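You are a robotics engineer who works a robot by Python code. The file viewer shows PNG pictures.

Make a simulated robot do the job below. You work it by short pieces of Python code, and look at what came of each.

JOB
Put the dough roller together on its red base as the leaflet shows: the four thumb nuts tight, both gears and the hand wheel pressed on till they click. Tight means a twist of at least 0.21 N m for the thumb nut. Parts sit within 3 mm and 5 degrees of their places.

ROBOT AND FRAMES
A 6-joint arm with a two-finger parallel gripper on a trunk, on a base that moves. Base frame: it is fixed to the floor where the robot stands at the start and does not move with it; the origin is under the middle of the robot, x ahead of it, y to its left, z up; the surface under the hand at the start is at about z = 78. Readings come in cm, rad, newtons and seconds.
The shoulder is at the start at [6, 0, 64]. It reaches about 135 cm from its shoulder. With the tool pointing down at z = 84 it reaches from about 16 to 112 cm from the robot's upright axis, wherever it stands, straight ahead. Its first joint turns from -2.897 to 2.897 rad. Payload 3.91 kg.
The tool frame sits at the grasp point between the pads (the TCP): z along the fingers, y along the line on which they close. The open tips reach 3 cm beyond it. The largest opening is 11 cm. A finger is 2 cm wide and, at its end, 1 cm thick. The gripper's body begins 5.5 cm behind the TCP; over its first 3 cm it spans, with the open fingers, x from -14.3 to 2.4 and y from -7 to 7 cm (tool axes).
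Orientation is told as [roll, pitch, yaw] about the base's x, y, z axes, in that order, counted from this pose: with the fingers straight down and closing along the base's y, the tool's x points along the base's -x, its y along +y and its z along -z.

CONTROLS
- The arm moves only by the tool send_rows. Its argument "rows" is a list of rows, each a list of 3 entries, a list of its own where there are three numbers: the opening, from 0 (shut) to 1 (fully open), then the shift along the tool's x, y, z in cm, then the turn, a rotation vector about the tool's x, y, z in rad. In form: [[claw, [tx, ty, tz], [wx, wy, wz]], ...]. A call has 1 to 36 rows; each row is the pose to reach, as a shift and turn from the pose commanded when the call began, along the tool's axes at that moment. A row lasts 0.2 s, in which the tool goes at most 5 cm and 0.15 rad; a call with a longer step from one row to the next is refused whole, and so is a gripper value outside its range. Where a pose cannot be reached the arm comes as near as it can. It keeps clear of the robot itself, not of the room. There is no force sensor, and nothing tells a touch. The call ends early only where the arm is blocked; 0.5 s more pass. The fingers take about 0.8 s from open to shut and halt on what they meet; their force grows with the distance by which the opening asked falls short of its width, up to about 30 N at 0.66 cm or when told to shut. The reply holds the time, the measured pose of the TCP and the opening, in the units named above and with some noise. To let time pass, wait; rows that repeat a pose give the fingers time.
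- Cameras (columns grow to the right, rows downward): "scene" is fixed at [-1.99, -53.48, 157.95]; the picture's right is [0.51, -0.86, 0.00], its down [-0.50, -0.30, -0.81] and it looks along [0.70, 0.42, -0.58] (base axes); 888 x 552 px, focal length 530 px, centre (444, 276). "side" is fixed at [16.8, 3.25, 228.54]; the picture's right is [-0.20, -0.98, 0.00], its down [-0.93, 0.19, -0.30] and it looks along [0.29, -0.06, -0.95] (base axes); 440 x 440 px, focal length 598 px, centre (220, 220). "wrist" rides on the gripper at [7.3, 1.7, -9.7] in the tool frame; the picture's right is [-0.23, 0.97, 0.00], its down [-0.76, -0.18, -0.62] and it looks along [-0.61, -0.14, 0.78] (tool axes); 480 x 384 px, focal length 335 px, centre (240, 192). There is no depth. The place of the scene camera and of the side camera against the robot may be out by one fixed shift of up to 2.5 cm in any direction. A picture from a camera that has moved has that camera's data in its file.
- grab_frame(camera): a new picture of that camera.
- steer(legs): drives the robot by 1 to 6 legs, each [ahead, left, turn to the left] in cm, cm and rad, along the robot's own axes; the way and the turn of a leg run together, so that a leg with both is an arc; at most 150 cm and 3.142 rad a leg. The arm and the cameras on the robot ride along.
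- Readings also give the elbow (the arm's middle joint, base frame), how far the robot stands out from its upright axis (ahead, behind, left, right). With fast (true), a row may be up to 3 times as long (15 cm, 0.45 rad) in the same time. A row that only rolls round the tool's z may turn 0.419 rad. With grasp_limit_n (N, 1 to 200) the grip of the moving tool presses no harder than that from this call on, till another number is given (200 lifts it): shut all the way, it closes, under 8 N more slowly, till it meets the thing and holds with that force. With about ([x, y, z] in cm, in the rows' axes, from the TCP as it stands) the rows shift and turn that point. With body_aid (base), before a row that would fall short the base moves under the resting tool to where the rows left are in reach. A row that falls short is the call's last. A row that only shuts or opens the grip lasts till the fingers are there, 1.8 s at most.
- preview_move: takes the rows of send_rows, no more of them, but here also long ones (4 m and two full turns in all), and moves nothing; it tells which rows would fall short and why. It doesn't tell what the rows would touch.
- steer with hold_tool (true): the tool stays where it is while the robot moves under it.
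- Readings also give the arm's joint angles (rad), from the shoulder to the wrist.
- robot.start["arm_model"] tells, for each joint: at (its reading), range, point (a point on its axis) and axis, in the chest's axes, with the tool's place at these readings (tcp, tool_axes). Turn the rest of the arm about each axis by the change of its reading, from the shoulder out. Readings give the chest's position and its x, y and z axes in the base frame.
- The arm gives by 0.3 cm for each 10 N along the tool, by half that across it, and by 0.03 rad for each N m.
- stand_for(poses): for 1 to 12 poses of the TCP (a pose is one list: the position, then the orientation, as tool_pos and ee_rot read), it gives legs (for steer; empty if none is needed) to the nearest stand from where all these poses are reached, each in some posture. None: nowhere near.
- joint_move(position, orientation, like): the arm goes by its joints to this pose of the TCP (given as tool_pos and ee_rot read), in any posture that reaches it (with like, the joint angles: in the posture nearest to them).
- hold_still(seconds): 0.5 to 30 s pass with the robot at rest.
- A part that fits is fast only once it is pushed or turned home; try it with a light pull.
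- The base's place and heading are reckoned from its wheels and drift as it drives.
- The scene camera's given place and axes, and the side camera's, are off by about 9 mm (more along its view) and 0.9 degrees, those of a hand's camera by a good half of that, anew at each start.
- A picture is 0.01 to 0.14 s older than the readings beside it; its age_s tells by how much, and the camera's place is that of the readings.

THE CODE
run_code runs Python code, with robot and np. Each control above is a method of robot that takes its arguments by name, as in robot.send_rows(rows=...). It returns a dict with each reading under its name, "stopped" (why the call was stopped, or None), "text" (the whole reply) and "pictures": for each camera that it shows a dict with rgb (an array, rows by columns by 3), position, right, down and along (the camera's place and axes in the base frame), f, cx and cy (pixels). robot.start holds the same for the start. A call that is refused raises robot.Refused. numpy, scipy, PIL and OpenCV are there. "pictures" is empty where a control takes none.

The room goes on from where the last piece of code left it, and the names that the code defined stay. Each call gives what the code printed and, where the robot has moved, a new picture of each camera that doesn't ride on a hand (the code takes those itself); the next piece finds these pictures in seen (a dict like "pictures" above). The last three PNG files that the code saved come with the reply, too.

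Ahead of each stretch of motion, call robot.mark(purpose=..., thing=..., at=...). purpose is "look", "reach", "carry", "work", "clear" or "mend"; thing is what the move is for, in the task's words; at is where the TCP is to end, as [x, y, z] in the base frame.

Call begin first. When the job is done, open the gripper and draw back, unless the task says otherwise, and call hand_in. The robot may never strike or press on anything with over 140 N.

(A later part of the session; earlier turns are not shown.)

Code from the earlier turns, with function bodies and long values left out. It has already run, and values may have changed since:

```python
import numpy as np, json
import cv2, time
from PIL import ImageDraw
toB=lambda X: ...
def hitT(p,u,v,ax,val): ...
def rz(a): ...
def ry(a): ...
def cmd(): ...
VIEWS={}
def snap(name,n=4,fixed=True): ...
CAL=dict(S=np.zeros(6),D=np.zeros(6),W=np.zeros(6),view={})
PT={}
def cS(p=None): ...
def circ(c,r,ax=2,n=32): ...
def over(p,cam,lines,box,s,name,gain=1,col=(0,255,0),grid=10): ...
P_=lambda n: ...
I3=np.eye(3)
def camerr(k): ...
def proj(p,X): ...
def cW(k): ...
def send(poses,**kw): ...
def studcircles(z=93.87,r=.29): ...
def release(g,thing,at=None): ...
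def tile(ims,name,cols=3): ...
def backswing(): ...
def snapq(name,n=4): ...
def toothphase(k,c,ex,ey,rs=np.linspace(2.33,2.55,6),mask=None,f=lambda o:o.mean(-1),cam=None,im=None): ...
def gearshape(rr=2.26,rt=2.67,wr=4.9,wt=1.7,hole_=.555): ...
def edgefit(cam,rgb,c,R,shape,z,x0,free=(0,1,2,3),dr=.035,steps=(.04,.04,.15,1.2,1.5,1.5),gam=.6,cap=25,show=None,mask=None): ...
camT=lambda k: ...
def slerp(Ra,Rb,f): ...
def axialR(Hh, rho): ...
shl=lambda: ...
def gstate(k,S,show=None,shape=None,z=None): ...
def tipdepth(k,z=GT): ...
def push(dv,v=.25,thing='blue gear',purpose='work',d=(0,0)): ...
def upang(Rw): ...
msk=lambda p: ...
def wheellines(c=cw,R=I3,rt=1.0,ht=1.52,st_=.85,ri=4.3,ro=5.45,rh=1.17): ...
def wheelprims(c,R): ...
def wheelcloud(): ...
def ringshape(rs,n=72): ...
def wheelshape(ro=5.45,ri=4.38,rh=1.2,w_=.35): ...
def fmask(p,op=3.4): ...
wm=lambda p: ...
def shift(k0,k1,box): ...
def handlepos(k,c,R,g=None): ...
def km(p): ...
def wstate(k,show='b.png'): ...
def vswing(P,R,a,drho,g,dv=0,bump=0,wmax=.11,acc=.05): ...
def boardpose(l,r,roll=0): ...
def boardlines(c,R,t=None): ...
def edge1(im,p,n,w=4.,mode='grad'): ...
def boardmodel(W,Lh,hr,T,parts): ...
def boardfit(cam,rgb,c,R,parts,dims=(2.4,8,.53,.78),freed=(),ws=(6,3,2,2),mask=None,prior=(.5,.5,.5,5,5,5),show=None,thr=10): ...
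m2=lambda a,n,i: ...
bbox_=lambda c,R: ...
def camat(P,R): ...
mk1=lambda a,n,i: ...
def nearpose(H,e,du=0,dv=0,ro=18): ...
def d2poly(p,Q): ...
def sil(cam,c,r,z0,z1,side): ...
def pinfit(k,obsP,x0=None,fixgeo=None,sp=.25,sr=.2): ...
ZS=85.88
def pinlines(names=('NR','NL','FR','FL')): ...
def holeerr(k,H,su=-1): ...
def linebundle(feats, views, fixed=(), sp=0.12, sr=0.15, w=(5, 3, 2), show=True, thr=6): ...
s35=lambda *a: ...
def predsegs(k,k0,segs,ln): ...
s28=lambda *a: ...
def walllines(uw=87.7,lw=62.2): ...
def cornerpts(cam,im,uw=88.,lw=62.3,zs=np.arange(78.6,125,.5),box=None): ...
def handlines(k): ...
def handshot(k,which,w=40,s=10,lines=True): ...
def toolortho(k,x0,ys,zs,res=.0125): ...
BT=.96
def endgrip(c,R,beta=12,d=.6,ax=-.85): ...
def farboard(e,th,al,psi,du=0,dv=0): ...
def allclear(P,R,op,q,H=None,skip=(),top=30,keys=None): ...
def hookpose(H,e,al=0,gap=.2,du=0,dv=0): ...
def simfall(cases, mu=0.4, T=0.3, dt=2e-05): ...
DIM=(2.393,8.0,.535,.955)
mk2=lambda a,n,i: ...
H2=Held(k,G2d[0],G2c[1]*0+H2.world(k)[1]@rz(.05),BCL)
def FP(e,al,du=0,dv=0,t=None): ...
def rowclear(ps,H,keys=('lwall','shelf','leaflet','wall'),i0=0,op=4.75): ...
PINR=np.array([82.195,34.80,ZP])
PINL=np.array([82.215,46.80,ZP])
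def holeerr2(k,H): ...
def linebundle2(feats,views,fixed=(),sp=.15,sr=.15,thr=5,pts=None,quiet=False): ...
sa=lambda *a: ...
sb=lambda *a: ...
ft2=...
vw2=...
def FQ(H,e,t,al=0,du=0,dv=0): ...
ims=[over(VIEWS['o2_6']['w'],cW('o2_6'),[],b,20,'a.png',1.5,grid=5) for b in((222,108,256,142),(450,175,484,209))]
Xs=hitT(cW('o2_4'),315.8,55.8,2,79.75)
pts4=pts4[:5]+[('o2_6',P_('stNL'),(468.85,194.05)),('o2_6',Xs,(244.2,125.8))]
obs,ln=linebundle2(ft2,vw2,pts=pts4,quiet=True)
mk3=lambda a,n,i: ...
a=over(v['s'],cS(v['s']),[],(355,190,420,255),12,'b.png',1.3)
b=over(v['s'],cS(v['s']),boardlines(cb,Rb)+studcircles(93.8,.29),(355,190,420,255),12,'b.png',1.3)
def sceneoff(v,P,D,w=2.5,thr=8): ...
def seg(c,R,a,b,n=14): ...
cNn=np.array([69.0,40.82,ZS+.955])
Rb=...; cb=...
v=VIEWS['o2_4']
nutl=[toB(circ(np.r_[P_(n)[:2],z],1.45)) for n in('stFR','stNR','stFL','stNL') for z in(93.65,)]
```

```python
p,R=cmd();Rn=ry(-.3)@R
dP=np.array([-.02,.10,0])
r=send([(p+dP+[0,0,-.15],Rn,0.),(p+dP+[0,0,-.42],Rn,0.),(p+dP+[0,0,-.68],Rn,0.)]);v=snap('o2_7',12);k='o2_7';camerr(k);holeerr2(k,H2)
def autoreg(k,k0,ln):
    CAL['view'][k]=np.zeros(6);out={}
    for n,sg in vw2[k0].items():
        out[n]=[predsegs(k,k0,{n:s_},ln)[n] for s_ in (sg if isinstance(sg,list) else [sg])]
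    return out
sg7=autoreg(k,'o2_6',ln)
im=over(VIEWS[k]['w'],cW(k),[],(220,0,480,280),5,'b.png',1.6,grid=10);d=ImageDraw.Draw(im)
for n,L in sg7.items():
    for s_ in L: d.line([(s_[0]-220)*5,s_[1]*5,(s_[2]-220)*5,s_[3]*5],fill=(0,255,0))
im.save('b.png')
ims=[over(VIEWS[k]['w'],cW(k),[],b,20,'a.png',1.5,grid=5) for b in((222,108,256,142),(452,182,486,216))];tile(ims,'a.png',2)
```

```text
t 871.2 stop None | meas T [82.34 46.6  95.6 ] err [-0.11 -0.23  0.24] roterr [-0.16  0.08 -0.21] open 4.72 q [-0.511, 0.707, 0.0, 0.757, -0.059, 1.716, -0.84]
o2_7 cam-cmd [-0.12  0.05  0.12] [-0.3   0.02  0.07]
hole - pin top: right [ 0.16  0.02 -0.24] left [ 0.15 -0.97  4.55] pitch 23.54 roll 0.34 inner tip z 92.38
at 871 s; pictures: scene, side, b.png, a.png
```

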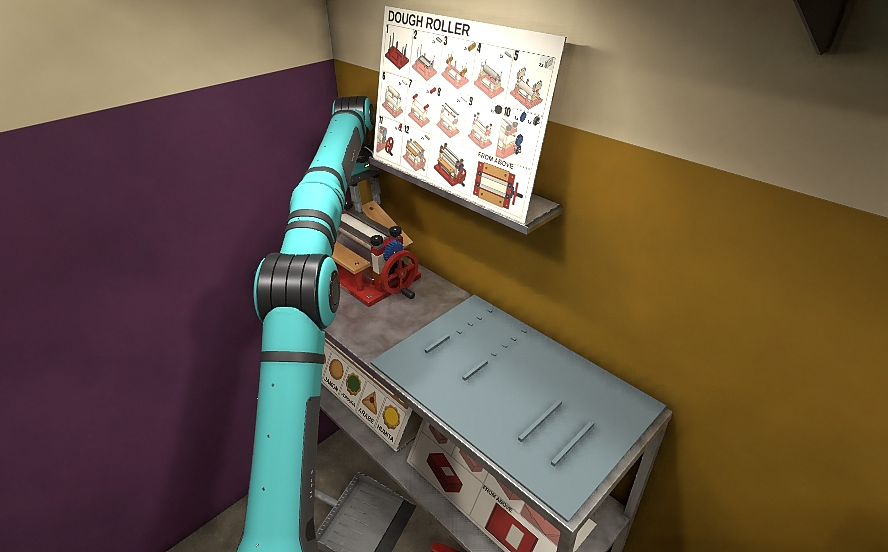

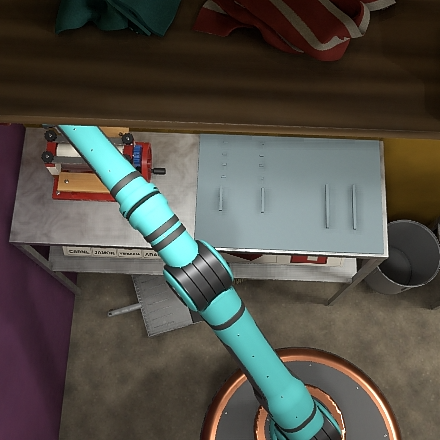

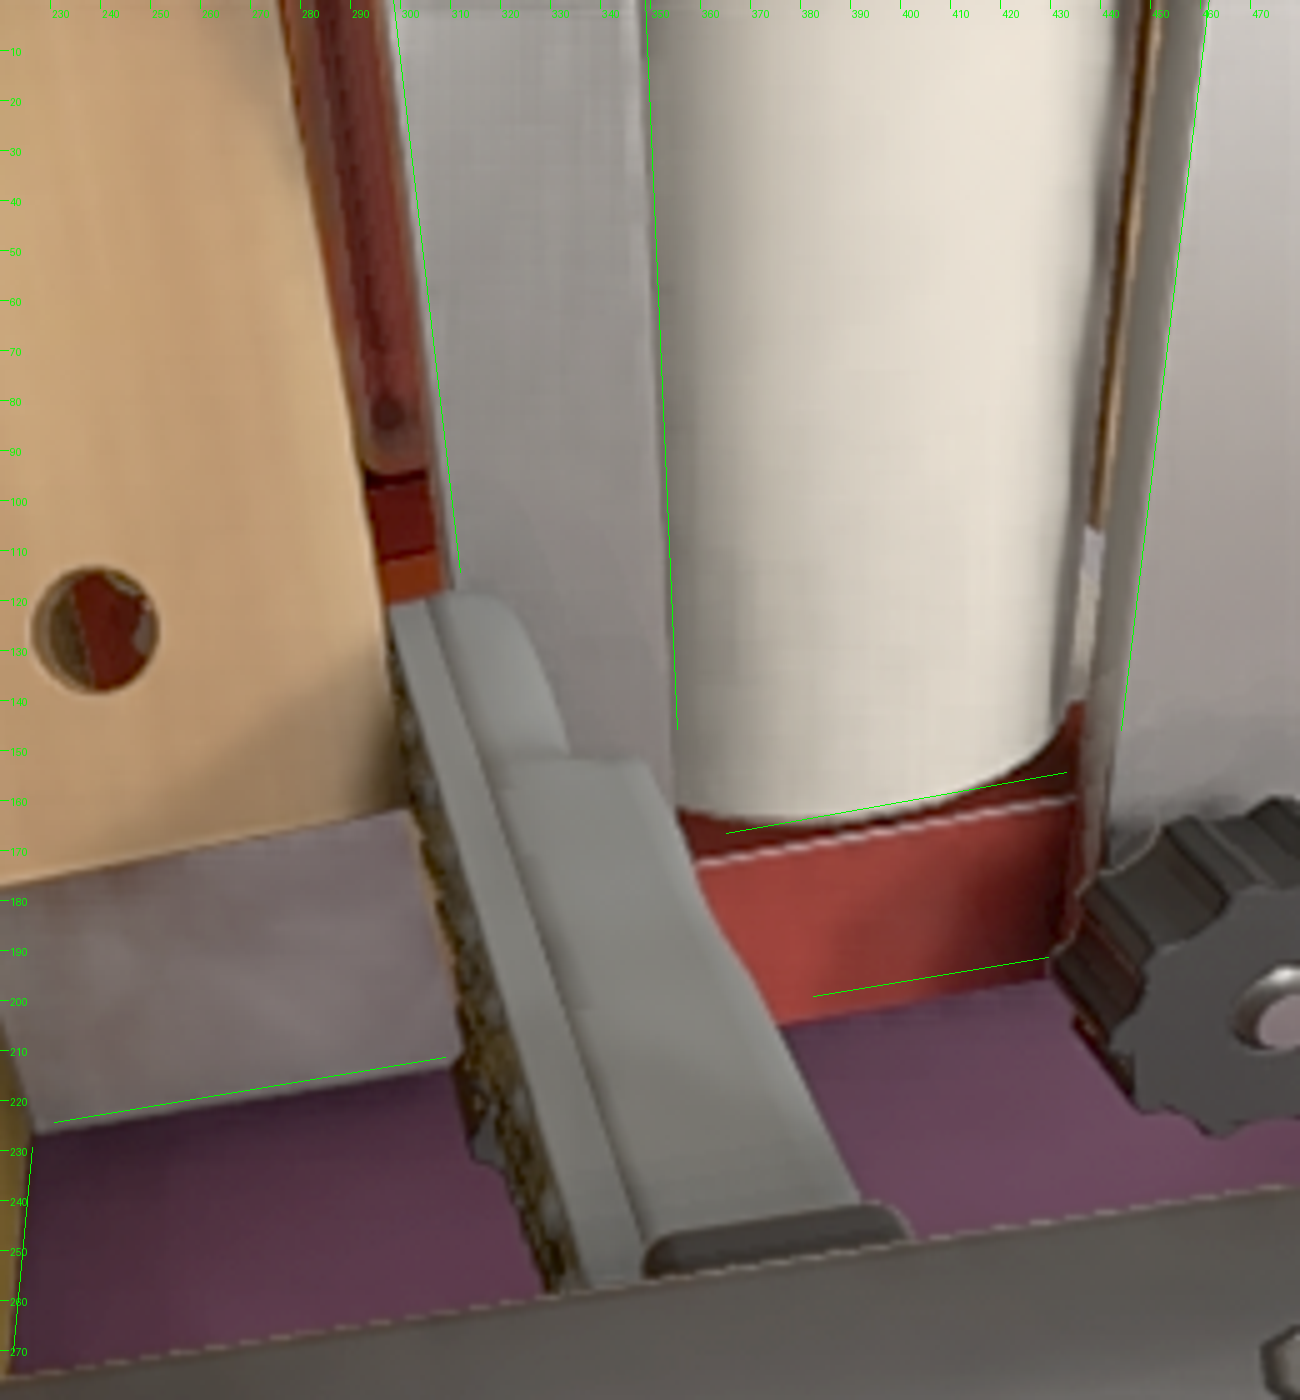

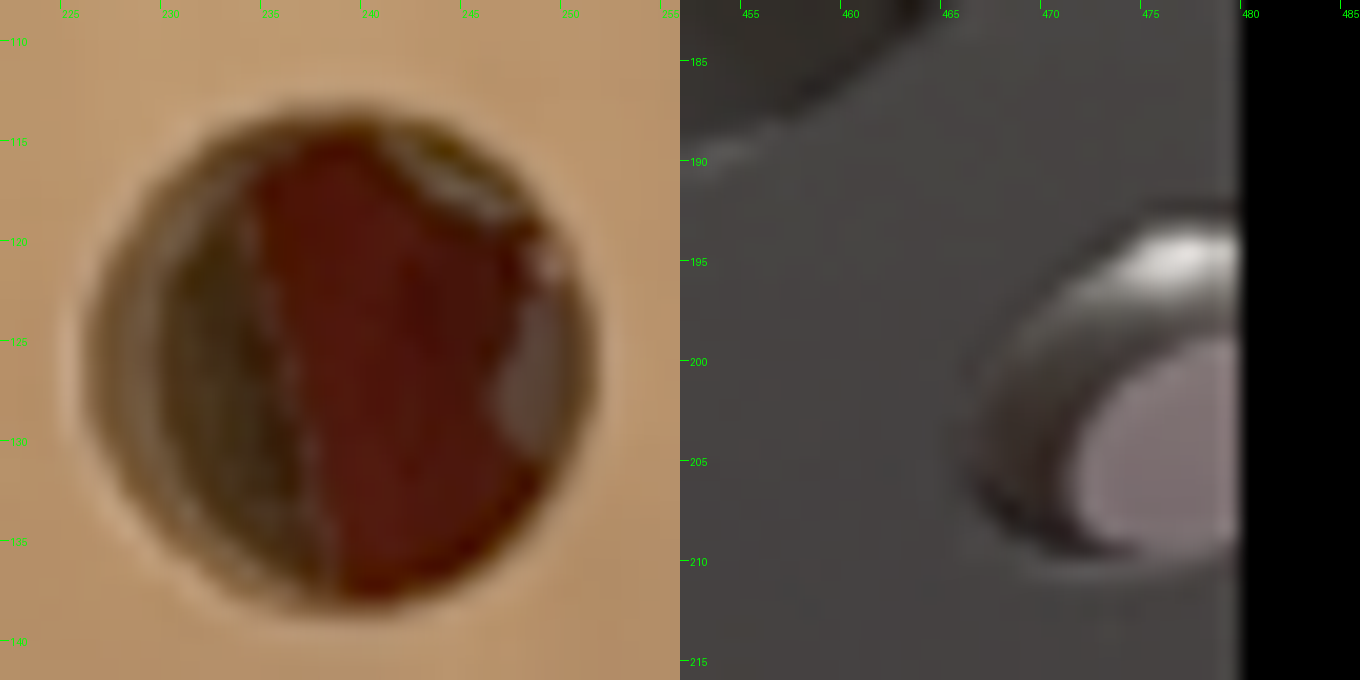

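```python
vw2['o2_7']=dict(tFf=sb(390,20,450,570),tFn=sb(645,20,673,730),tNt=sb(1204,20,1118,740),capI=sb(710,859,1060,796),capO=sb(795,1023,1035,981),left=sb(50,1131,430,1069),corner=sb(28,1155,9,1340))
pts4=pts4[:7]+[('o2_7',P_('stNL'),(479.3,204.2)),('o2_7',Xs,(246.6,128.6))]
obs,ln=linebundle2(ft2,vw2,pts=pts4,quiet=True);camerr('o2_7');holeerr2('o2_7',H2)
def scenecheck(kk,H):
    cb,Rb=H.world(kk);v=VIEWS[kk]
    print(kk,'far edge L',sceneoff(v,*seg(cb,Rb,(2.4,2,0),(2.4,6,0)))[:3],'far edge R',sceneoff(v,*seg(cb,Rb,(2.4,-7.5,0),(2.4,-4.5,0)))[:3],'left end',sceneoff(v,*seg(cb,Rb,(-1,8,0),(1.8,8,0)))[:3],'right end',sceneoff(v,*seg(cb,Rb,(.3,-8,0),(2,-8,0)))[:3])
for kk in('o2_6','o2_7'):
    scenecheck(kk,H2);cb,Rb=H2.world(kk)
    Gf=boardfit(cW(kk),VIEWS[kk]['w']['rgb'],cb,Rb,['far','near','L','hL'],dims=DIM,prior=(.5,.5,.5,3,.05,5),mask=mk3,freed=())
over(VIEWS[k]['w'],cW(k),[toB(l) for l in (circ(PINL,.275),circ(PINL-[0,0,.25],.452),circ(PINL-[0,0,1.02],.81))],(222,92,272,142),16,'a.png',1.5,grid=5)
```

```text
o2_4 [ 0.17 -0.17 -0.01  0.06  0.06 -0.15] sd [0.06 0.05 0.06 0.1  0.11 0.11]
o2_5 [ 0.03 -0.11 -0.03  0.11  0.06 -0.09] sd [0.04 0.04 0.04 0.1  0.1  0.11]
o2_6 [ 0.02 -0.15  0.11  0.03  0.09  0.  ] sd [0.05 0.04 0.04 0.09 0.1  0.11]
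o2_7 [ 0.02 -0.25  0.02 -0.02  0.13 -0.05] sd [0.05 0.04 0.04 0.09 0.1  0.12]
{'o2_5 tFf': (27.0, 0.08, 0.45)}
o2_7 cam-cmd [-0.21 -0.12 -0.04] [-0.26  0.09  0.19]
hole - pin top: right [ 0.08 -0.15 -0.4 ] left [ 0.06 -1.15  4.39] pitch 23.57 roll 0.27 inner tip z 92.24
o2_6 far edge L [ 0.74  0.06 14.  ] far edge R [ 0.72  0.04 14.  ] left end [ 0.76  0.07 14.  ] right end [ 0.66  0.01 14.  ]
shift [-0.01  0.    0.09] rot [-0.52 -0.    0.02] dims [2.39 8.   0.54 0.95] sd [0.01 0.   0.05 0.56 0.05 0.12 0.   0.   0.   0.  ] {'far': (14, 0.11), 'near': (11, 0.15), 'L': (14, 0.23), 'hL': (24, 0.21)}
o2_7 far edge L [ 0.83  0.02 14.  ] far edge R [ 0.72  0.02 14.  ] left end [ 0.87  0.08 14.  ] right end [ 0.79  0.05 14.  ]
shift [0.   0.   0.05] rot [-0.03 -0.    0.11] dims [2.39 8.   0.54 0.95] sd [0.01 0.   0.05 0.57 0.05 0.13 0.   0.   0.   0.  ] {'far': (14, 0.09), 'near': (11, 0.16), 'L': (14, 0.33), 'hL': (24, 0.2)}
at 871 s; pictures: a.png
```

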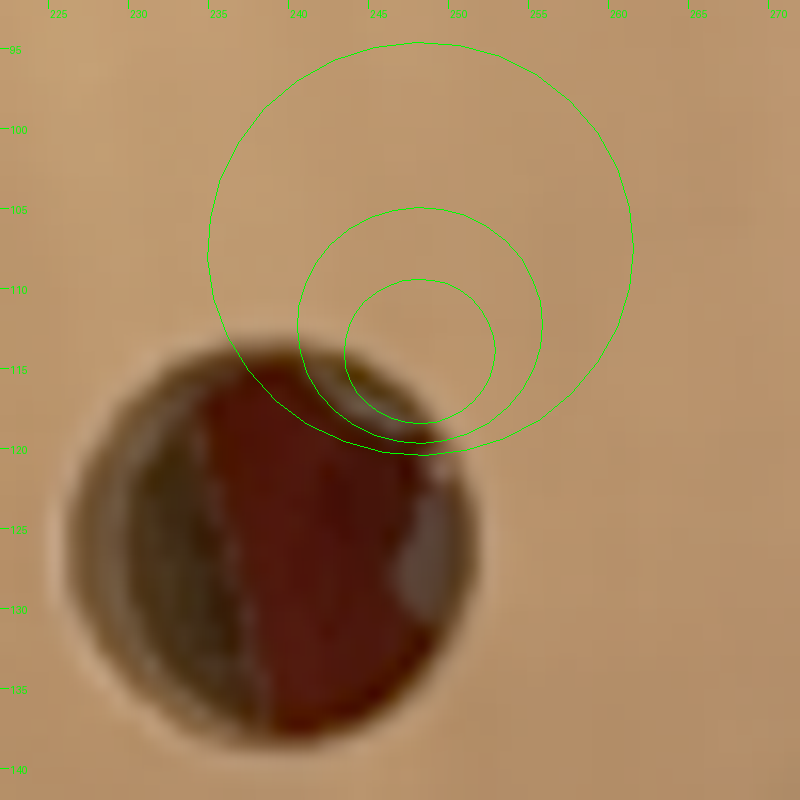

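```python
p,R=cmd()
r=send([(p+[-.07,.14,-.02],R,0.)]);v=snap('o2_8',12);k='o2_8';camerr(k)
def trackviews(k,k0):
    # carry the picked edges and points over from a nearly equal view
    CAL['view'][k]=CAL['view'][k0].copy();out={}
    for n,sg in vw2[k0].items(): out[n]=[tuple(s_[:4])+(4.5,) for s_ in (sg if isinstance(sg,list) else [sg])]
    vw2[k]=out
    A=VIEWS[k0]['w']['rgb'].astype(np.float32);B=VIEWS[k]['w']['rgb'].astype(np.float32)
    box=(432,165,472,228);T=cv2.resize(A[box[1]:box[3],box[0]:box[2]],None,fx=5,fy=5,interpolation=cv2.INTER_CUBIC);S=cv2.resize(B[box[1]-8:box[3]+8,box[0]-8:box[2]+8],None,fx=5,fy=5,interpolation=cv2.INTER_CUBIC)
    m=cv2.matchTemplate(S,T,cv2.TM_CCOEFF_NORMED);j,i=np.unravel_index(m.argmax(),m.shape);d=np.array([i/5-8,j/5-8]);print('nut shift px',d,m.max().round(3))
    for n in('capI','capO'): vw2[k][n]=[(s_[0]+d[0],s_[1]+d[1],s_[2]+d[0],s_[3]+d[1],2.5) for s_ in vw2[k][n]]
    for n in('tFf','tFn','tNt'): vw2[k][n]=[(s_[0]+d[0]*.85,s_[1],s_[2]+d[0]*.85,s_[3],2.5) for s_ in vw2[k][n]]
    uv=[x[2] for x in pts4 if x[0]==k0 and np.allclose(x[1],P_('stNL'))][0];pts4.append((k,P_('stNL'),tuple(np.array(uv)+d)))
trackviews('o2_8','o2_7')
obs,ln=linebundle2(ft2,vw2,pts=pts4,quiet=True);camerr(k);holeerr2('o2_7',H2);holeerr2(k,H2);scenecheck('o2_7',H2);scenecheck(k,H2)
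pl=[toB(l) for l in (circ(PINL,.275),circ(PINL-[0,0,.25],.452),circ(Xs,.03))]
tile([over(VIEWS[kk]['w'],cW(kk),pl,(222,102,262,142),18,'a.png',1.5,grid=5) for kk in('o2_7',k)],'a.png',2)
```

```text
t 871.6 stop None | meas T [82.44 46.63 95.31] err [ 0.07 -0.34 -0.03] roterr [-0.04  0.14 -0.16] open 4.72 q [-0.513, 0.707, 0.0, 0.756, -0.059, 1.716, -0.838]
o2_8 cam-cmd [-0.14 -0.01  0.09] [-0.12  0.02  0.07]
nut shift px [ 0.6 -1. ] 0.985
o2_4 [ 0.17 -0.17 -0.02  0.06  0.05 -0.13] sd [0.06 0.05 0.06 0.1  0.1  0.11]
o2_5 [ 0.04 -0.12 -0.03  0.1   0.04 -0.08] sd [0.04 0.03 0.04 0.09 0.1  0.11]
o2_6 [ 0.03 -0.16  0.11  0.01  0.07  0.01] sd [0.04 0.04 0.04 0.09 0.09 0.11]
o2_7 [ 0.03 -0.26  0.02 -0.04  0.12 -0.04] sd [0.04 0.04 0.04 0.09 0.09 0.11]
o2_8 [-0.05 -0.21  0.01  0.07  0.06 -0.07] sd [0.04 0.04 0.04 0.09 0.1  0.13]
{'o2_5 tFf': (27.0, 0.09, 0.45)}
o2_8 cam-cmd [-0.14 -0.2  -0.05] [-0.18  0.05  0.16]
hole - pin top: right [ 0.08 -0.15 -0.41] left [ 0.06 -1.15  4.39] pitch 23.59 roll 0.28 inner tip z 92.23
hole - pin top: right [ 0.08 -0.07 -0.45] left [ 0.06 -1.08  4.37] pitch 23.65 roll 0.31 inner tip z 92.21
o2_7 far edge L [ 0.85  0.02 14.  ] far edge R [ 0.77  0.02 14.  ] left end [ 0.89  0.08 14.  ] right end [ 0.83  0.05 14.  ]
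o2_8 far edge L [ 0.79  0.05 14.  ] far edge R [ 0.69  0.03 14.  ] left end [ 0.8   0.09 14.  ] right end [ 0.74  0.03 14.  ]
at 872 s; pictures: scene, side, a.png
```

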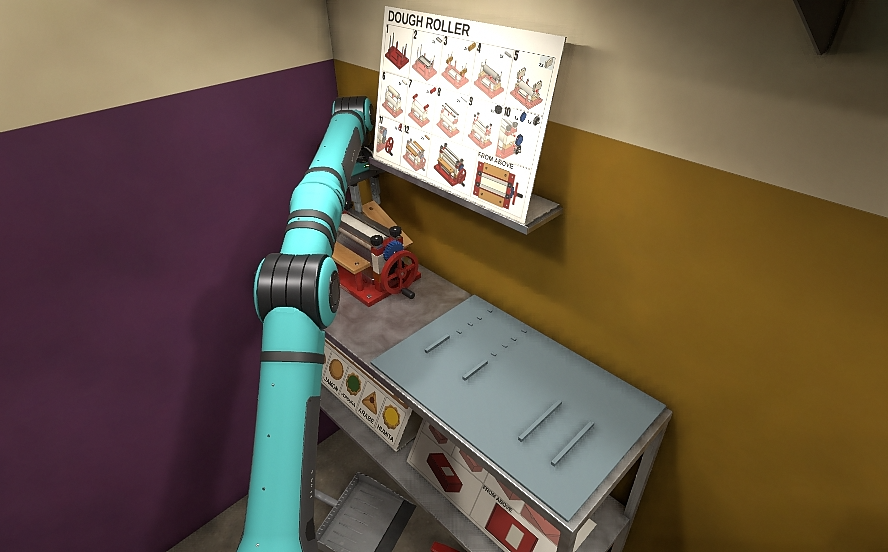

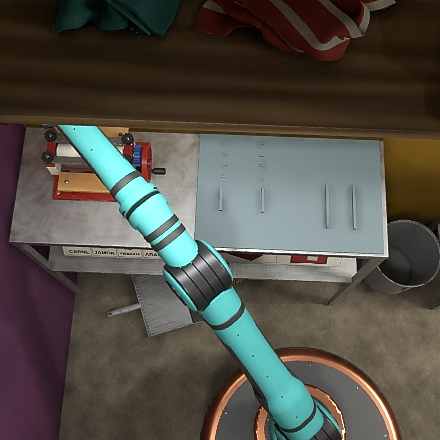

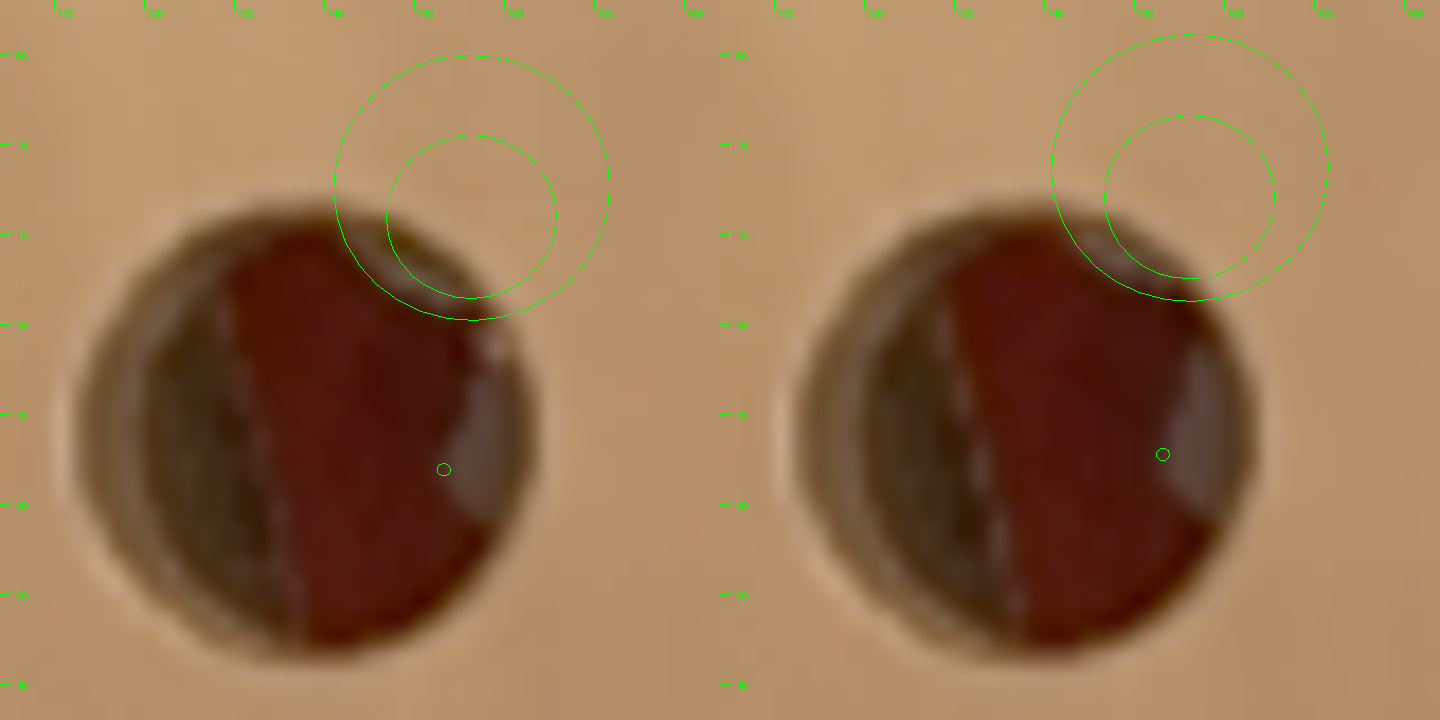

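```python
p,R=cmd()
r=send([(p+[-.1,.02,0],R,0.)]*2,grasp_limit_n=2);v=snap('o2_9',12);k='o2_9';camerr(k)
trackviews('o2_9','o2_8')
obs,ln=linebundle2(ft2,vw2,pts=pts4,quiet=True);camerr(k);holeerr2(k,H2);scenecheck('o2_8',H2);scenecheck(k,H2)
for kk in('o2_8',k):
    cb,Rb=H2.world(kk);Gf=boardfit(cW(kk),VIEWS[kk]['w']['rgb'],cb,Rb,['far','near','L','hL'],dims=DIM,prior=(.5,.5,.5,3,.3,5),mask=mk3,freed=(),show='b.png')
    print('   left hole',(Gf[0]+Gf[1]@[0,6,-BT]-PINL).round(3),'right',(Gf[0]+Gf[1]@[0,-6,-BT]-PINR).round(3))
tile([over(VIEWS[kk]['w'],cW(kk),pl,(222,102,262,142),18,'a.png',1.5,grid=5) for kk in('o2_8',k)],'a.png',2)
```

```text
t 872.4 stop None | meas T [82.34 46.63 95.46] err [ 0.06 -0.35  0.12] roterr [-0.16  0.14  0.18] open 4.77 q [-0.515, 0.707, 0.0, 0.756, -0.059, 1.717, -0.845]
o2_9 cam-cmd [-0.29 -0.14  0.07] [-0.34  0.12  0.41]
nut shift px [-4.   0.2] 0.987
o2_4 [ 0.18 -0.17 -0.01  0.07  0.04 -0.13] sd [0.06 0.05 0.06 0.1  0.1  0.1 ]
o2_5 [ 0.04 -0.12 -0.03  0.1   0.03 -0.07] sd [0.04 0.03 0.04 0.09 0.09 0.11]
o2_6 [ 0.03 -0.16  0.11  0.01  0.06  0.02] sd [0.04 0.04 0.04 0.09 0.09 0.11]
o2_7 [ 0.04 -0.26  0.02 -0.04  0.1  -0.03] sd [0.04 0.04 0.04 0.09 0.09 0.11]
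o2_8 [-0.05 -0.21  0.01  0.07  0.04 -0.05] sd [0.04 0.04 0.04 0.09 0.09 0.12]
o2_9 [-0.13 -0.06  0.12 -0.04  0.12 -0.1 ] sd [0.04 0.04 0.04 0.09 0.11 0.14]
{'o2_5 tFf': (27.0, 0.1, 0.45), 'o2_9 capO': (12.0, -0.11, 0.46)}
o2_9 cam-cmd [-0.18 -0.14 -0.05] [-0.3   0.15  0.56]
hole - pin top: right [ 0.02 -0.01 -0.43] left [-0.07 -1.    4.36] pitch 23.53 roll 0.21 inner tip z 92.2
o2_8 far edge L [ 0.8   0.05 14.  ] far edge R [ 0.71  0.03 14.  ] left end [ 0.81  0.09 14.  ] right end [ 0.75  0.03 14.  ]
o2_9 far edge L [ 0.8   0.03 14.  ] far edge R [ 0.63  0.04 14.  ] left end [ 0.86  0.06 14.  ] right end [ 0.62  0.02 14.  ]
shift [-0.    0.    0.05] rot [-0.04 -0.06  0.09] dims [2.39 8.   0.54 0.95] sd [0.01 0.   0.05 0.57 0.3  0.13 0.   0.   0.   0.  ] {'far': (14, 0.08), 'near': (11, 0.17), 'L': (14, 0.32), 'hL': (24, 0.19)}
   left hole [ 0.05 -1.1   4.41] right [ 0.09 -0.1  -0.4 ]
shift [ 0.   -0.    0.04] rot [-0.13 -0.11  0.1 ] dims [2.39 8.   0.54 0.95] sd [0.01 0.   0.05 0.57 0.32 0.12 0.   0.   0.   0.  ] {'far': (14, 0.12), 'near': (11, 0.12), 'L': (14, 0.22), 'hL': (24, 0.2)}
   left hole [-0.08 -1.02  4.38] right [ 0.03 -0.03 -0.39]
at 872 s; pictures: scene, side, b.png, a.png
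```

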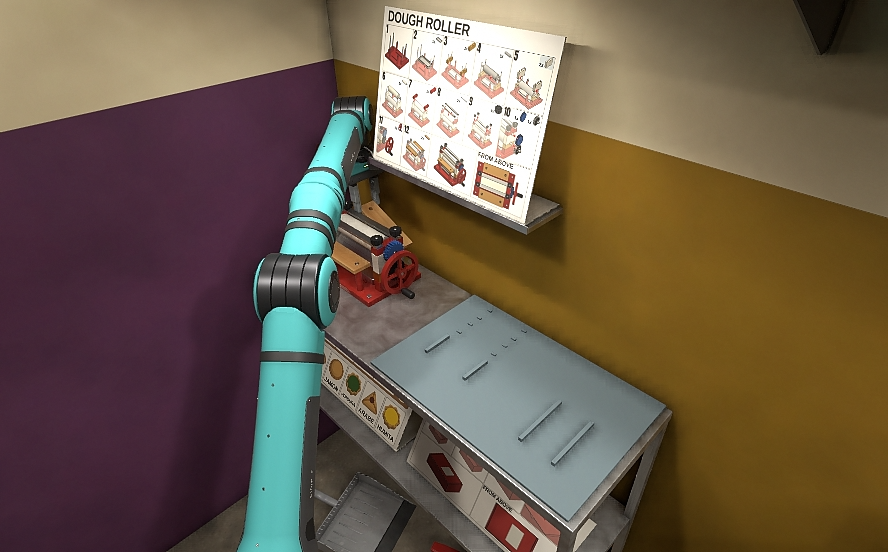

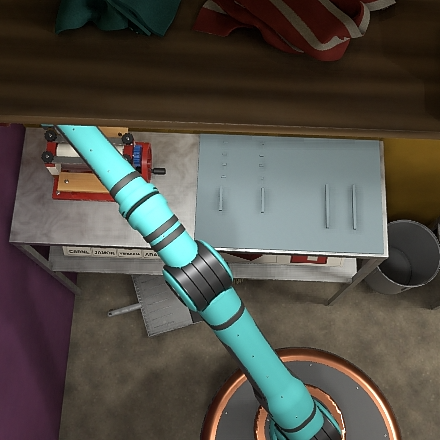

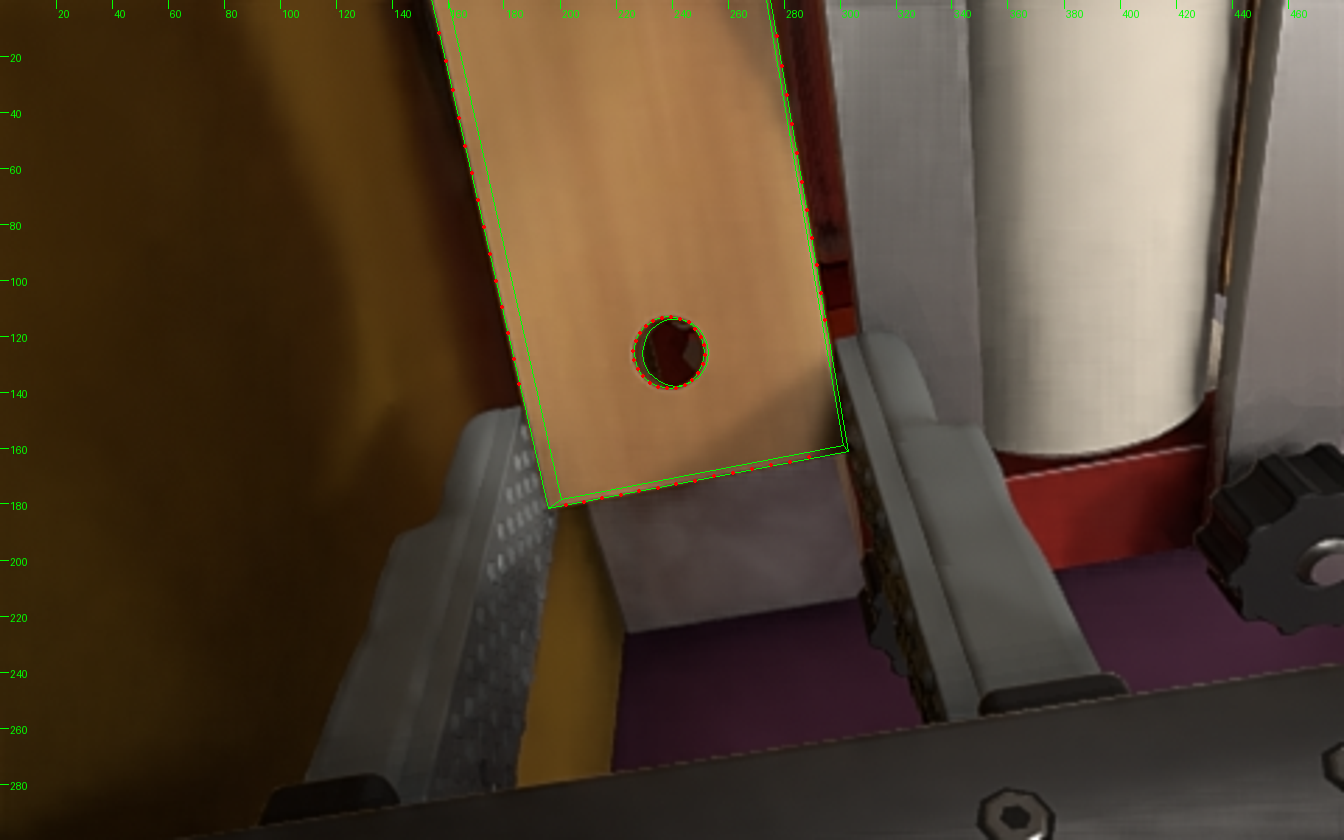

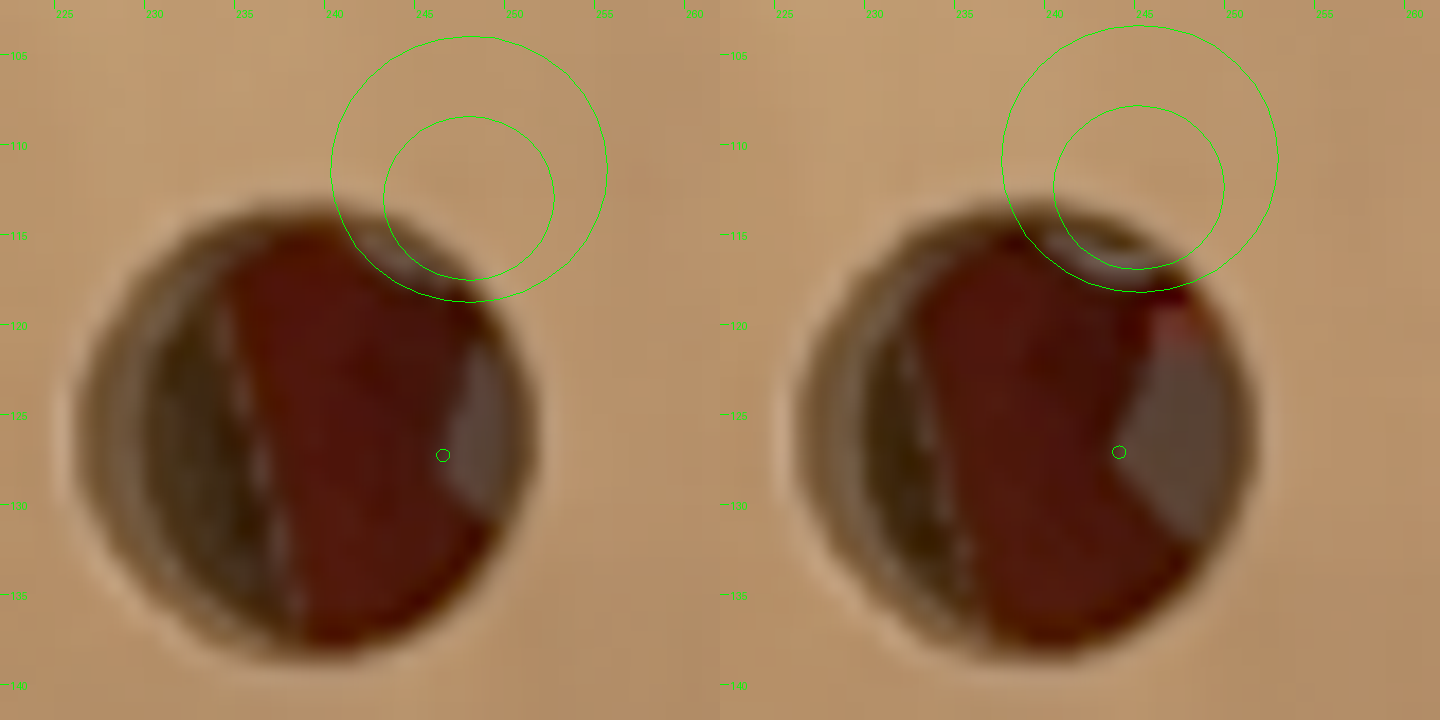

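```python
p,R=cmd()
r=release(4.92/11.02,'wooden board',p+[-3,0,5]);v=snap('o2_10',10);k='o2_10'
CAL['view'][k]=CAL['view']['o2_9'].copy();camerr(k)
cF=np.array([82.205,40.80,ZS+.955])
over(v['w'],cW(k),boardlines(cF,I3),(0,0,480,300),2.8,'a.png',1.5,grid=20)
over(v['s'],cS(v['s']),[],(310,180,440,290),9,'b.png',1.3)
```

```text
t 873.7 stop None | meas T [82.16 46.91 95.39] err [-0.11 -0.08  0.05] roterr [-0.16  0.37  0.11] open 4.8 q [-0.513, 0.707, 0.0, 0.756, -0.056, 1.717, -0.841]
o2_10 cam-cmd [-0.13  0.11 -0.05] [-0.05  0.42  0.51]
at 874 s; pictures: scene, side, a.png, b.png
```

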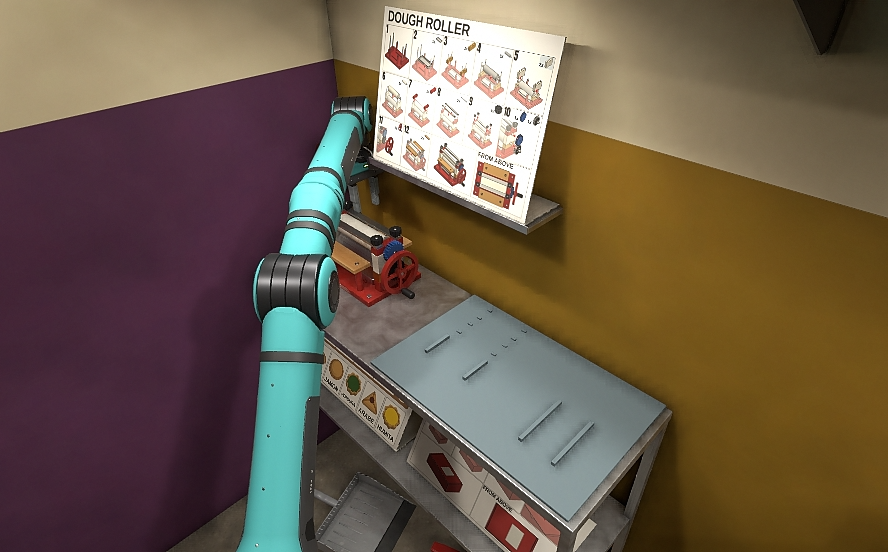

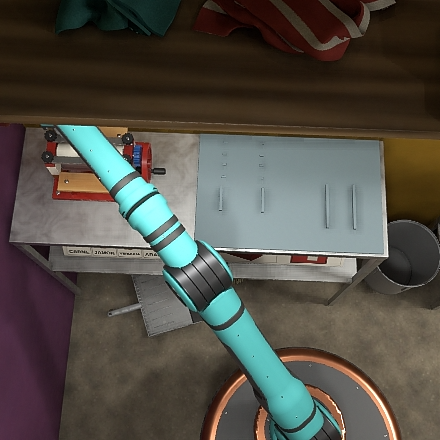

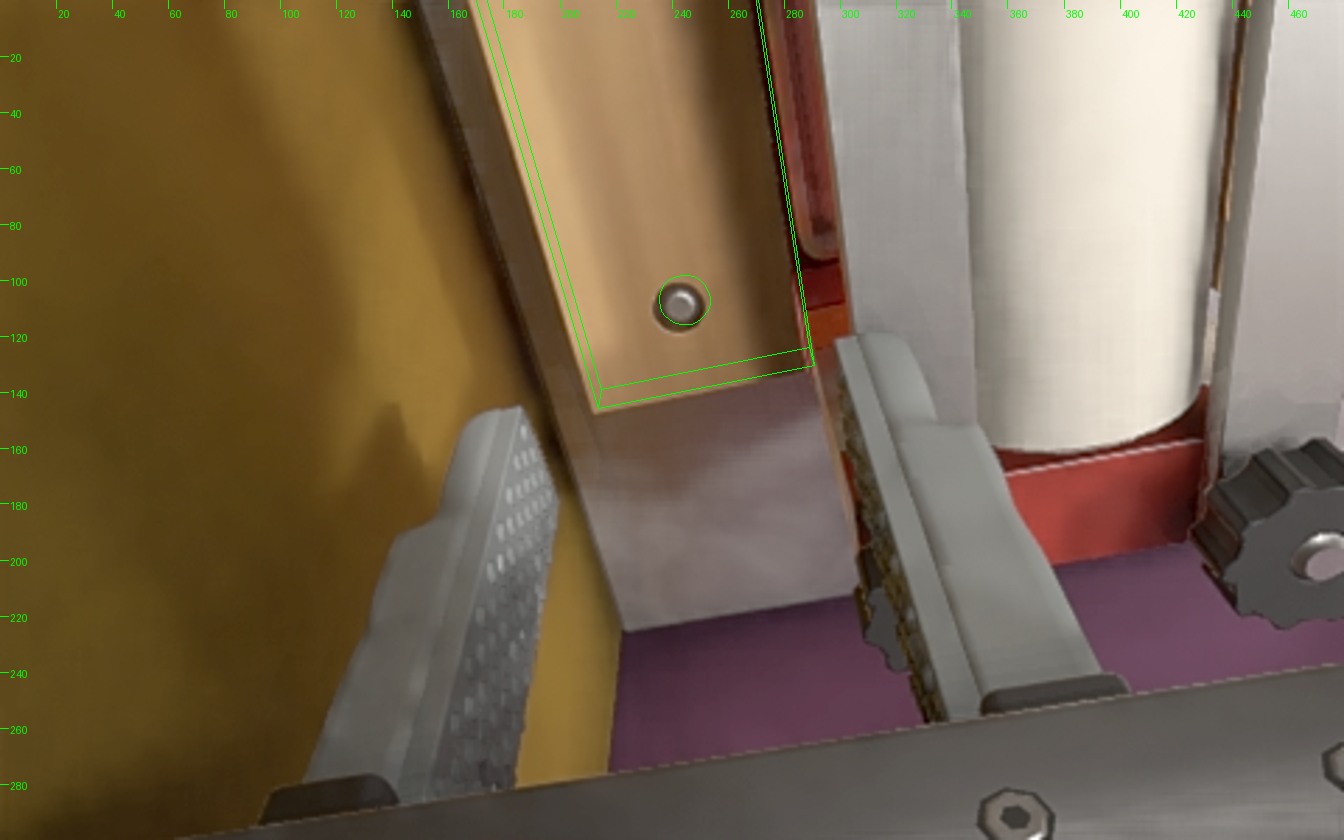

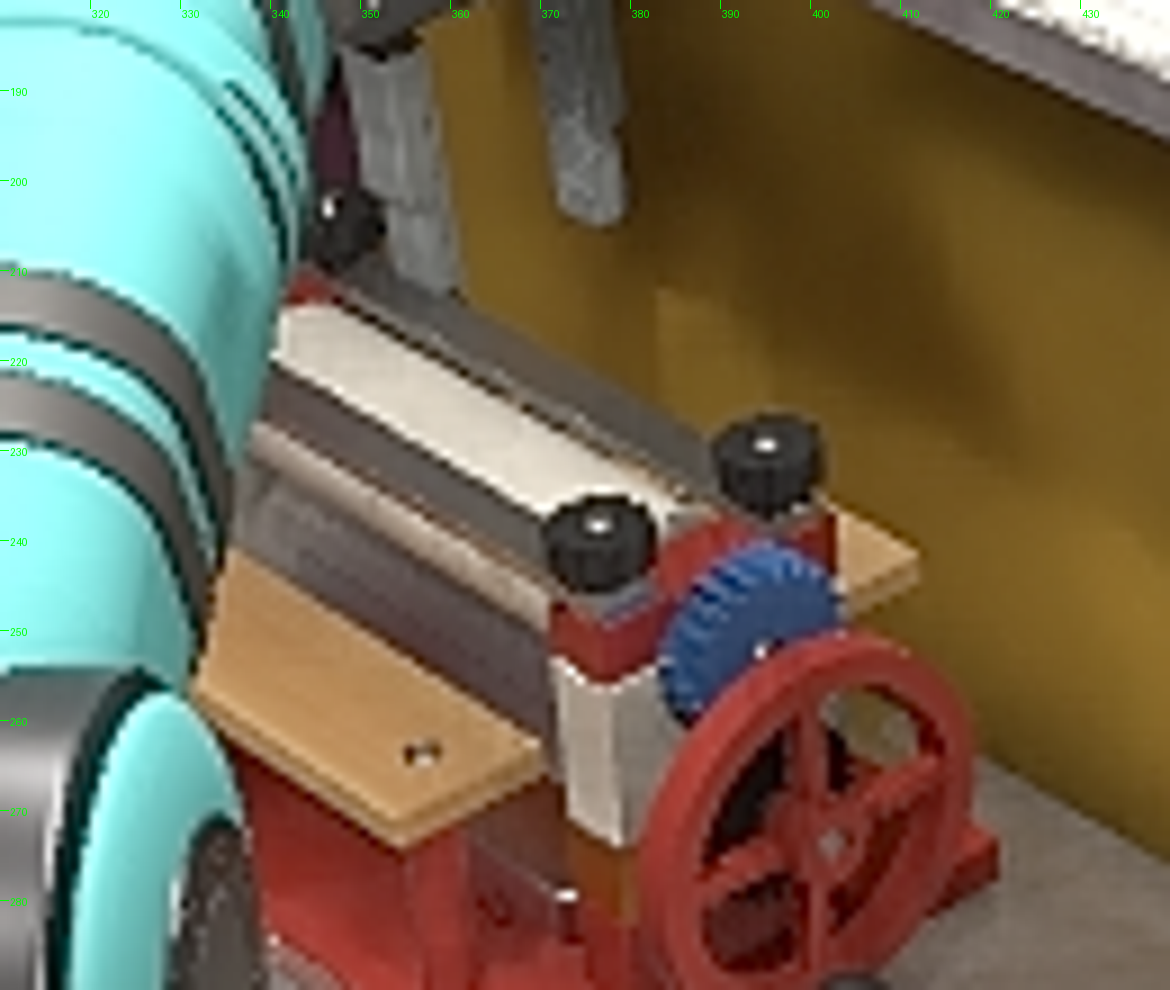

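```python
trackviews('o2_10','o2_9')
obs,ln=linebundle2(ft2,vw2,pts=pts4,quiet=True)
Gf=boardfit(cW(k),VIEWS[k]['w']['rgb'],cF,rz(-.1),['far','L','hL','near'],dims=DIM,prior=(.5,.5,.5,3,3,3),mask=lambda a,n,i:n!='near' or 15<a[1]<90,show='b.png',thr=6)
print('left hole underside - shoulder',(Gf[0]+Gf[1]@[0,6,-.955]-PINL+[0,0,1.02]).round(2),'right',(Gf[0]+Gf[1]@[0,-6,-.955]-PINR+[0,0,1.02]).round(2))
v=VIEWS[k]
print('scene: far edge R',sceneoff(v,*seg(cF,I3,(2.4,-7.6,0),(2.4,-5,0)))[:3],'right end bottom',sceneoff(v,*seg(cF,I3,(.6,-8,-.955),(2.1,-8,-.955)),w=2)[:3],'(near board gave 0.62, 0.53)')
pl=[toB(l) for l in (circ(PINL,.275),circ(PINL-[0,0,.25],.452))]
tile([over(v['w'],cW(k),L,(226,93,258,125),22,'a.png',1.4,grid=5) for L in([],pl)],'a.png',2)
```

```text
nut shift px [-2.  -1.8] 0.988
o2_4 [ 0.18 -0.17 -0.01  0.07  0.04 -0.13] sd [0.06 0.05 0.06 0.1  0.1  0.1 ]
o2_5 [ 0.04 -0.12 -0.03  0.11  0.04 -0.07] sd [0.04 0.03 0.04 0.09 0.09 0.11]
o2_6 [ 0.03 -0.16  0.11  0.02  0.07  0.02] sd [0.04 0.03 0.04 0.08 0.09 0.11]
o2_7 [ 0.03 -0.27  0.02 -0.03  0.11 -0.03] sd [0.04 0.03 0.03 0.08 0.09 0.11]
o2_8 [-0.05 -0.22  0.01  0.07  0.06 -0.05] sd [0.04 0.04 0.04 0.09 0.09 0.12]
o2_9 [-0.13 -0.06  0.12 -0.04  0.13 -0.1 ] sd [0.04 0.04 0.04 0.08 0.11 0.13]
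o2_10 [-0.01 -0.23 -0.01  0.01 -0.05 -0.05] sd [0.04 0.03 0.04 0.08 0.1  0.12]
{'o2_5 tFf': (27.0, 0.1, 0.45), 'o2_9 capO': (12.0, -0.11, 0.46), 'o2_10 capI': (17.0, 0.11, 0.36), 'o2_10 capO': (11.0, 0.03, 0.28)}
shift [-0.22 -0.23  0.94] rot [-4.43 -1.25 -1.5 ] dims [2.39 8.   0.54 0.95] sd [0.01 0.03 0.06 0.5  0.84 0.16 0.   0.   0.   0.  ] {'far': (19, 0.32), 'L': (15, 0.29), 'hL': (24, 0.61), 'near': (9, 0.74)}
left hole underside - shoulder [-0.04 -0.32  0.48] right [-0.37 -0.28  1.41]
scene: far edge R [ 0.51  0.07 14.  ] right end bottom [ 0.35  0.03 14.  ] (near board gave 0.62, 0.53)
at 874 s; pictures: b.png, a.png
```

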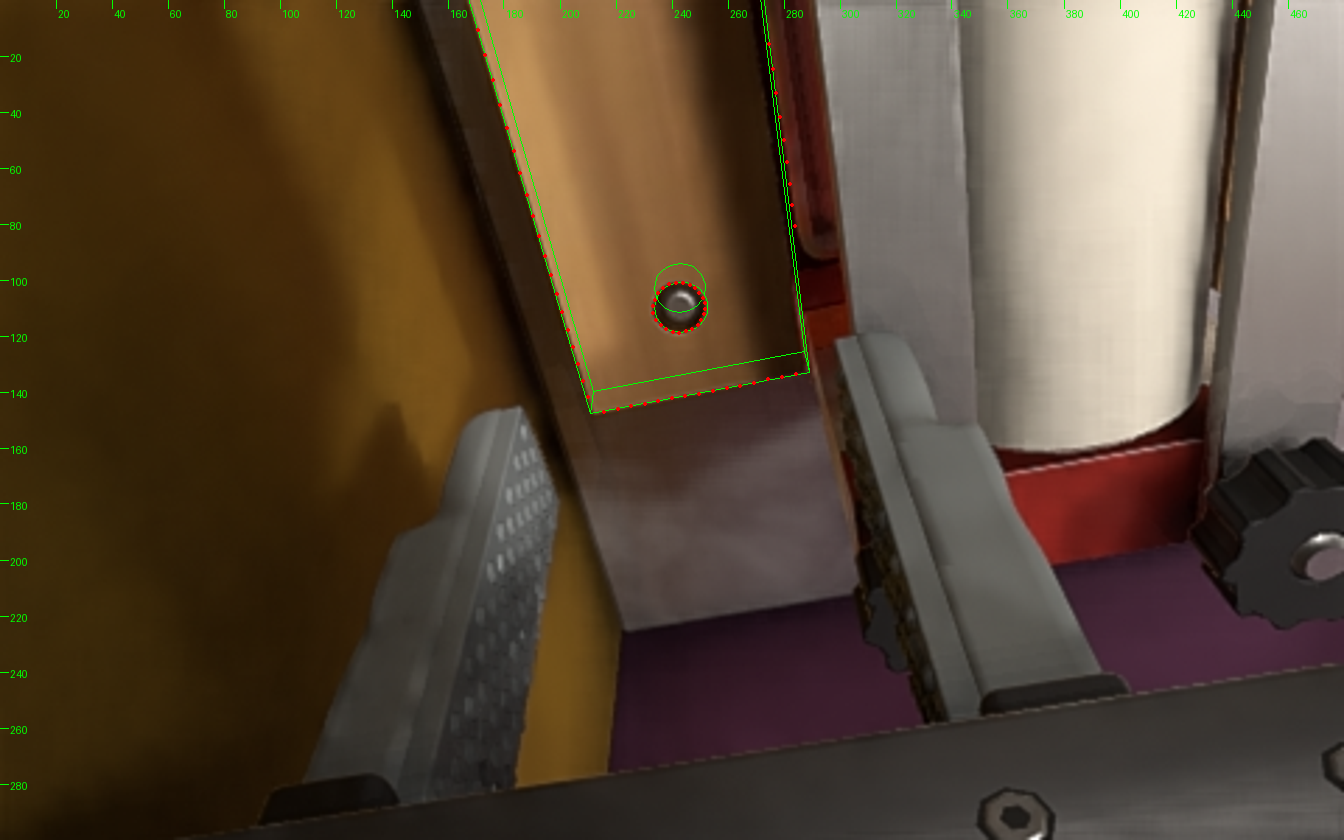

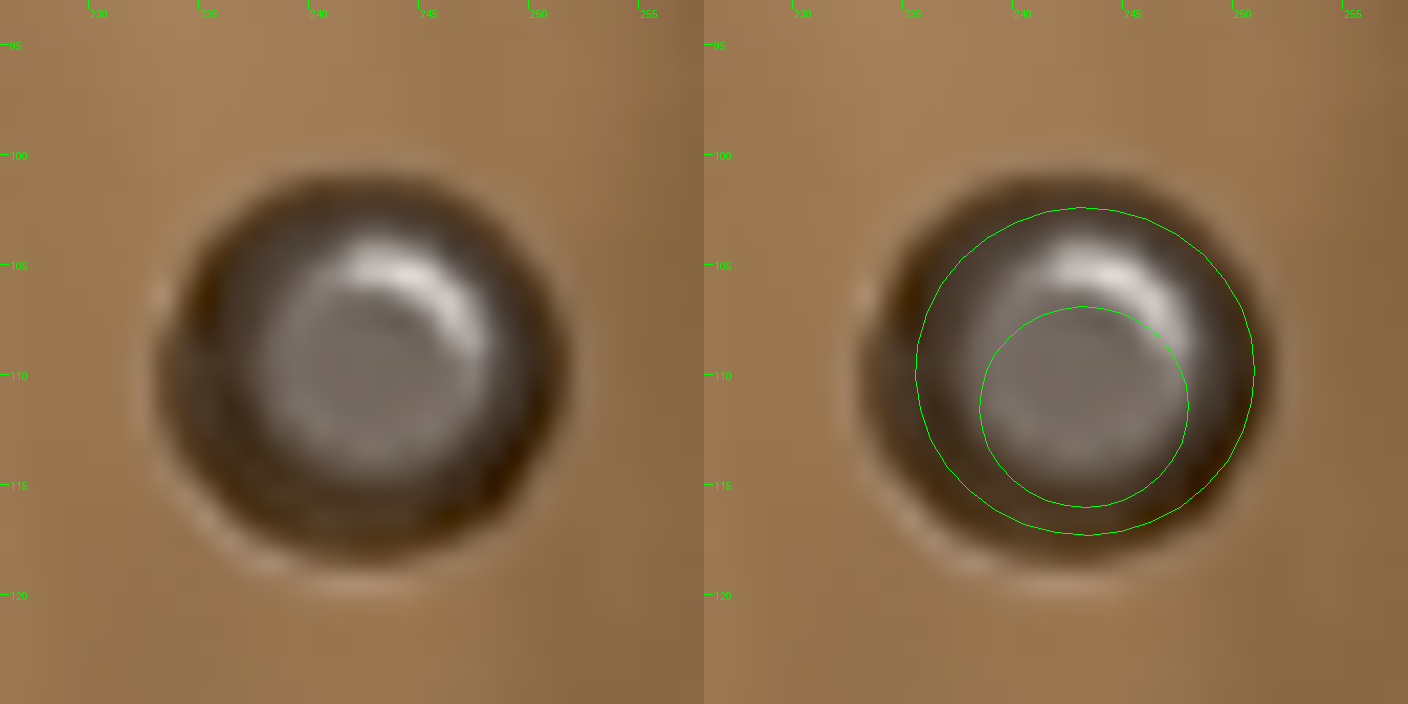

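```python
snapq('o2_10b',24);CAL['view']['o2_10b']=CAL['view']['o2_10'].copy();k='o2_10b'
rgb=(255*(VIEWS[k]['w']['rgb']/255.)**.6).astype(np.uint8)
over(dict(rgb=rgb),cW(k),[],(250,0,310,150),8,'a.png',1.3,grid=10)
Gf=boardfit(cW(k),rgb,cF+[.04,-.08,0],rz(-.1),['far','L','hL','near'],dims=DIM,prior=(.5,.5,.5,3,3,3),ws=(1.8,1.6,1.5),mask=lambda a,n,i:n!='near' or a[1]<128,show='b.png',thr=3)
print('left hole underside - shoulder',(Gf[0]+Gf[1]@[0,6,-.955]-PINL+[0,0,1.02]).round(2),'right',(Gf[0]+Gf[1]@[0,-6,-.955]-PINR+[0,0,1.02]).round(2))
```

```text
shift [-0.04  0.01  0.05] rot [-0.7  -0.61 -0.33] dims [2.39 8.   0.54 0.95] sd [0.01 0.02 0.05 0.44 0.67 0.11 0.   0.   0.   0.  ] {'far': (20, 0.06), 'L': (15, 0.15), 'hL': (24, 0.16), 'near': (16, 0.32)}
left hole underside - shoulder [ 0.05 -0.08 -0.02] right [-0.03 -0.08  0.12]
at 874 s; pictures: a.png, b.png
```

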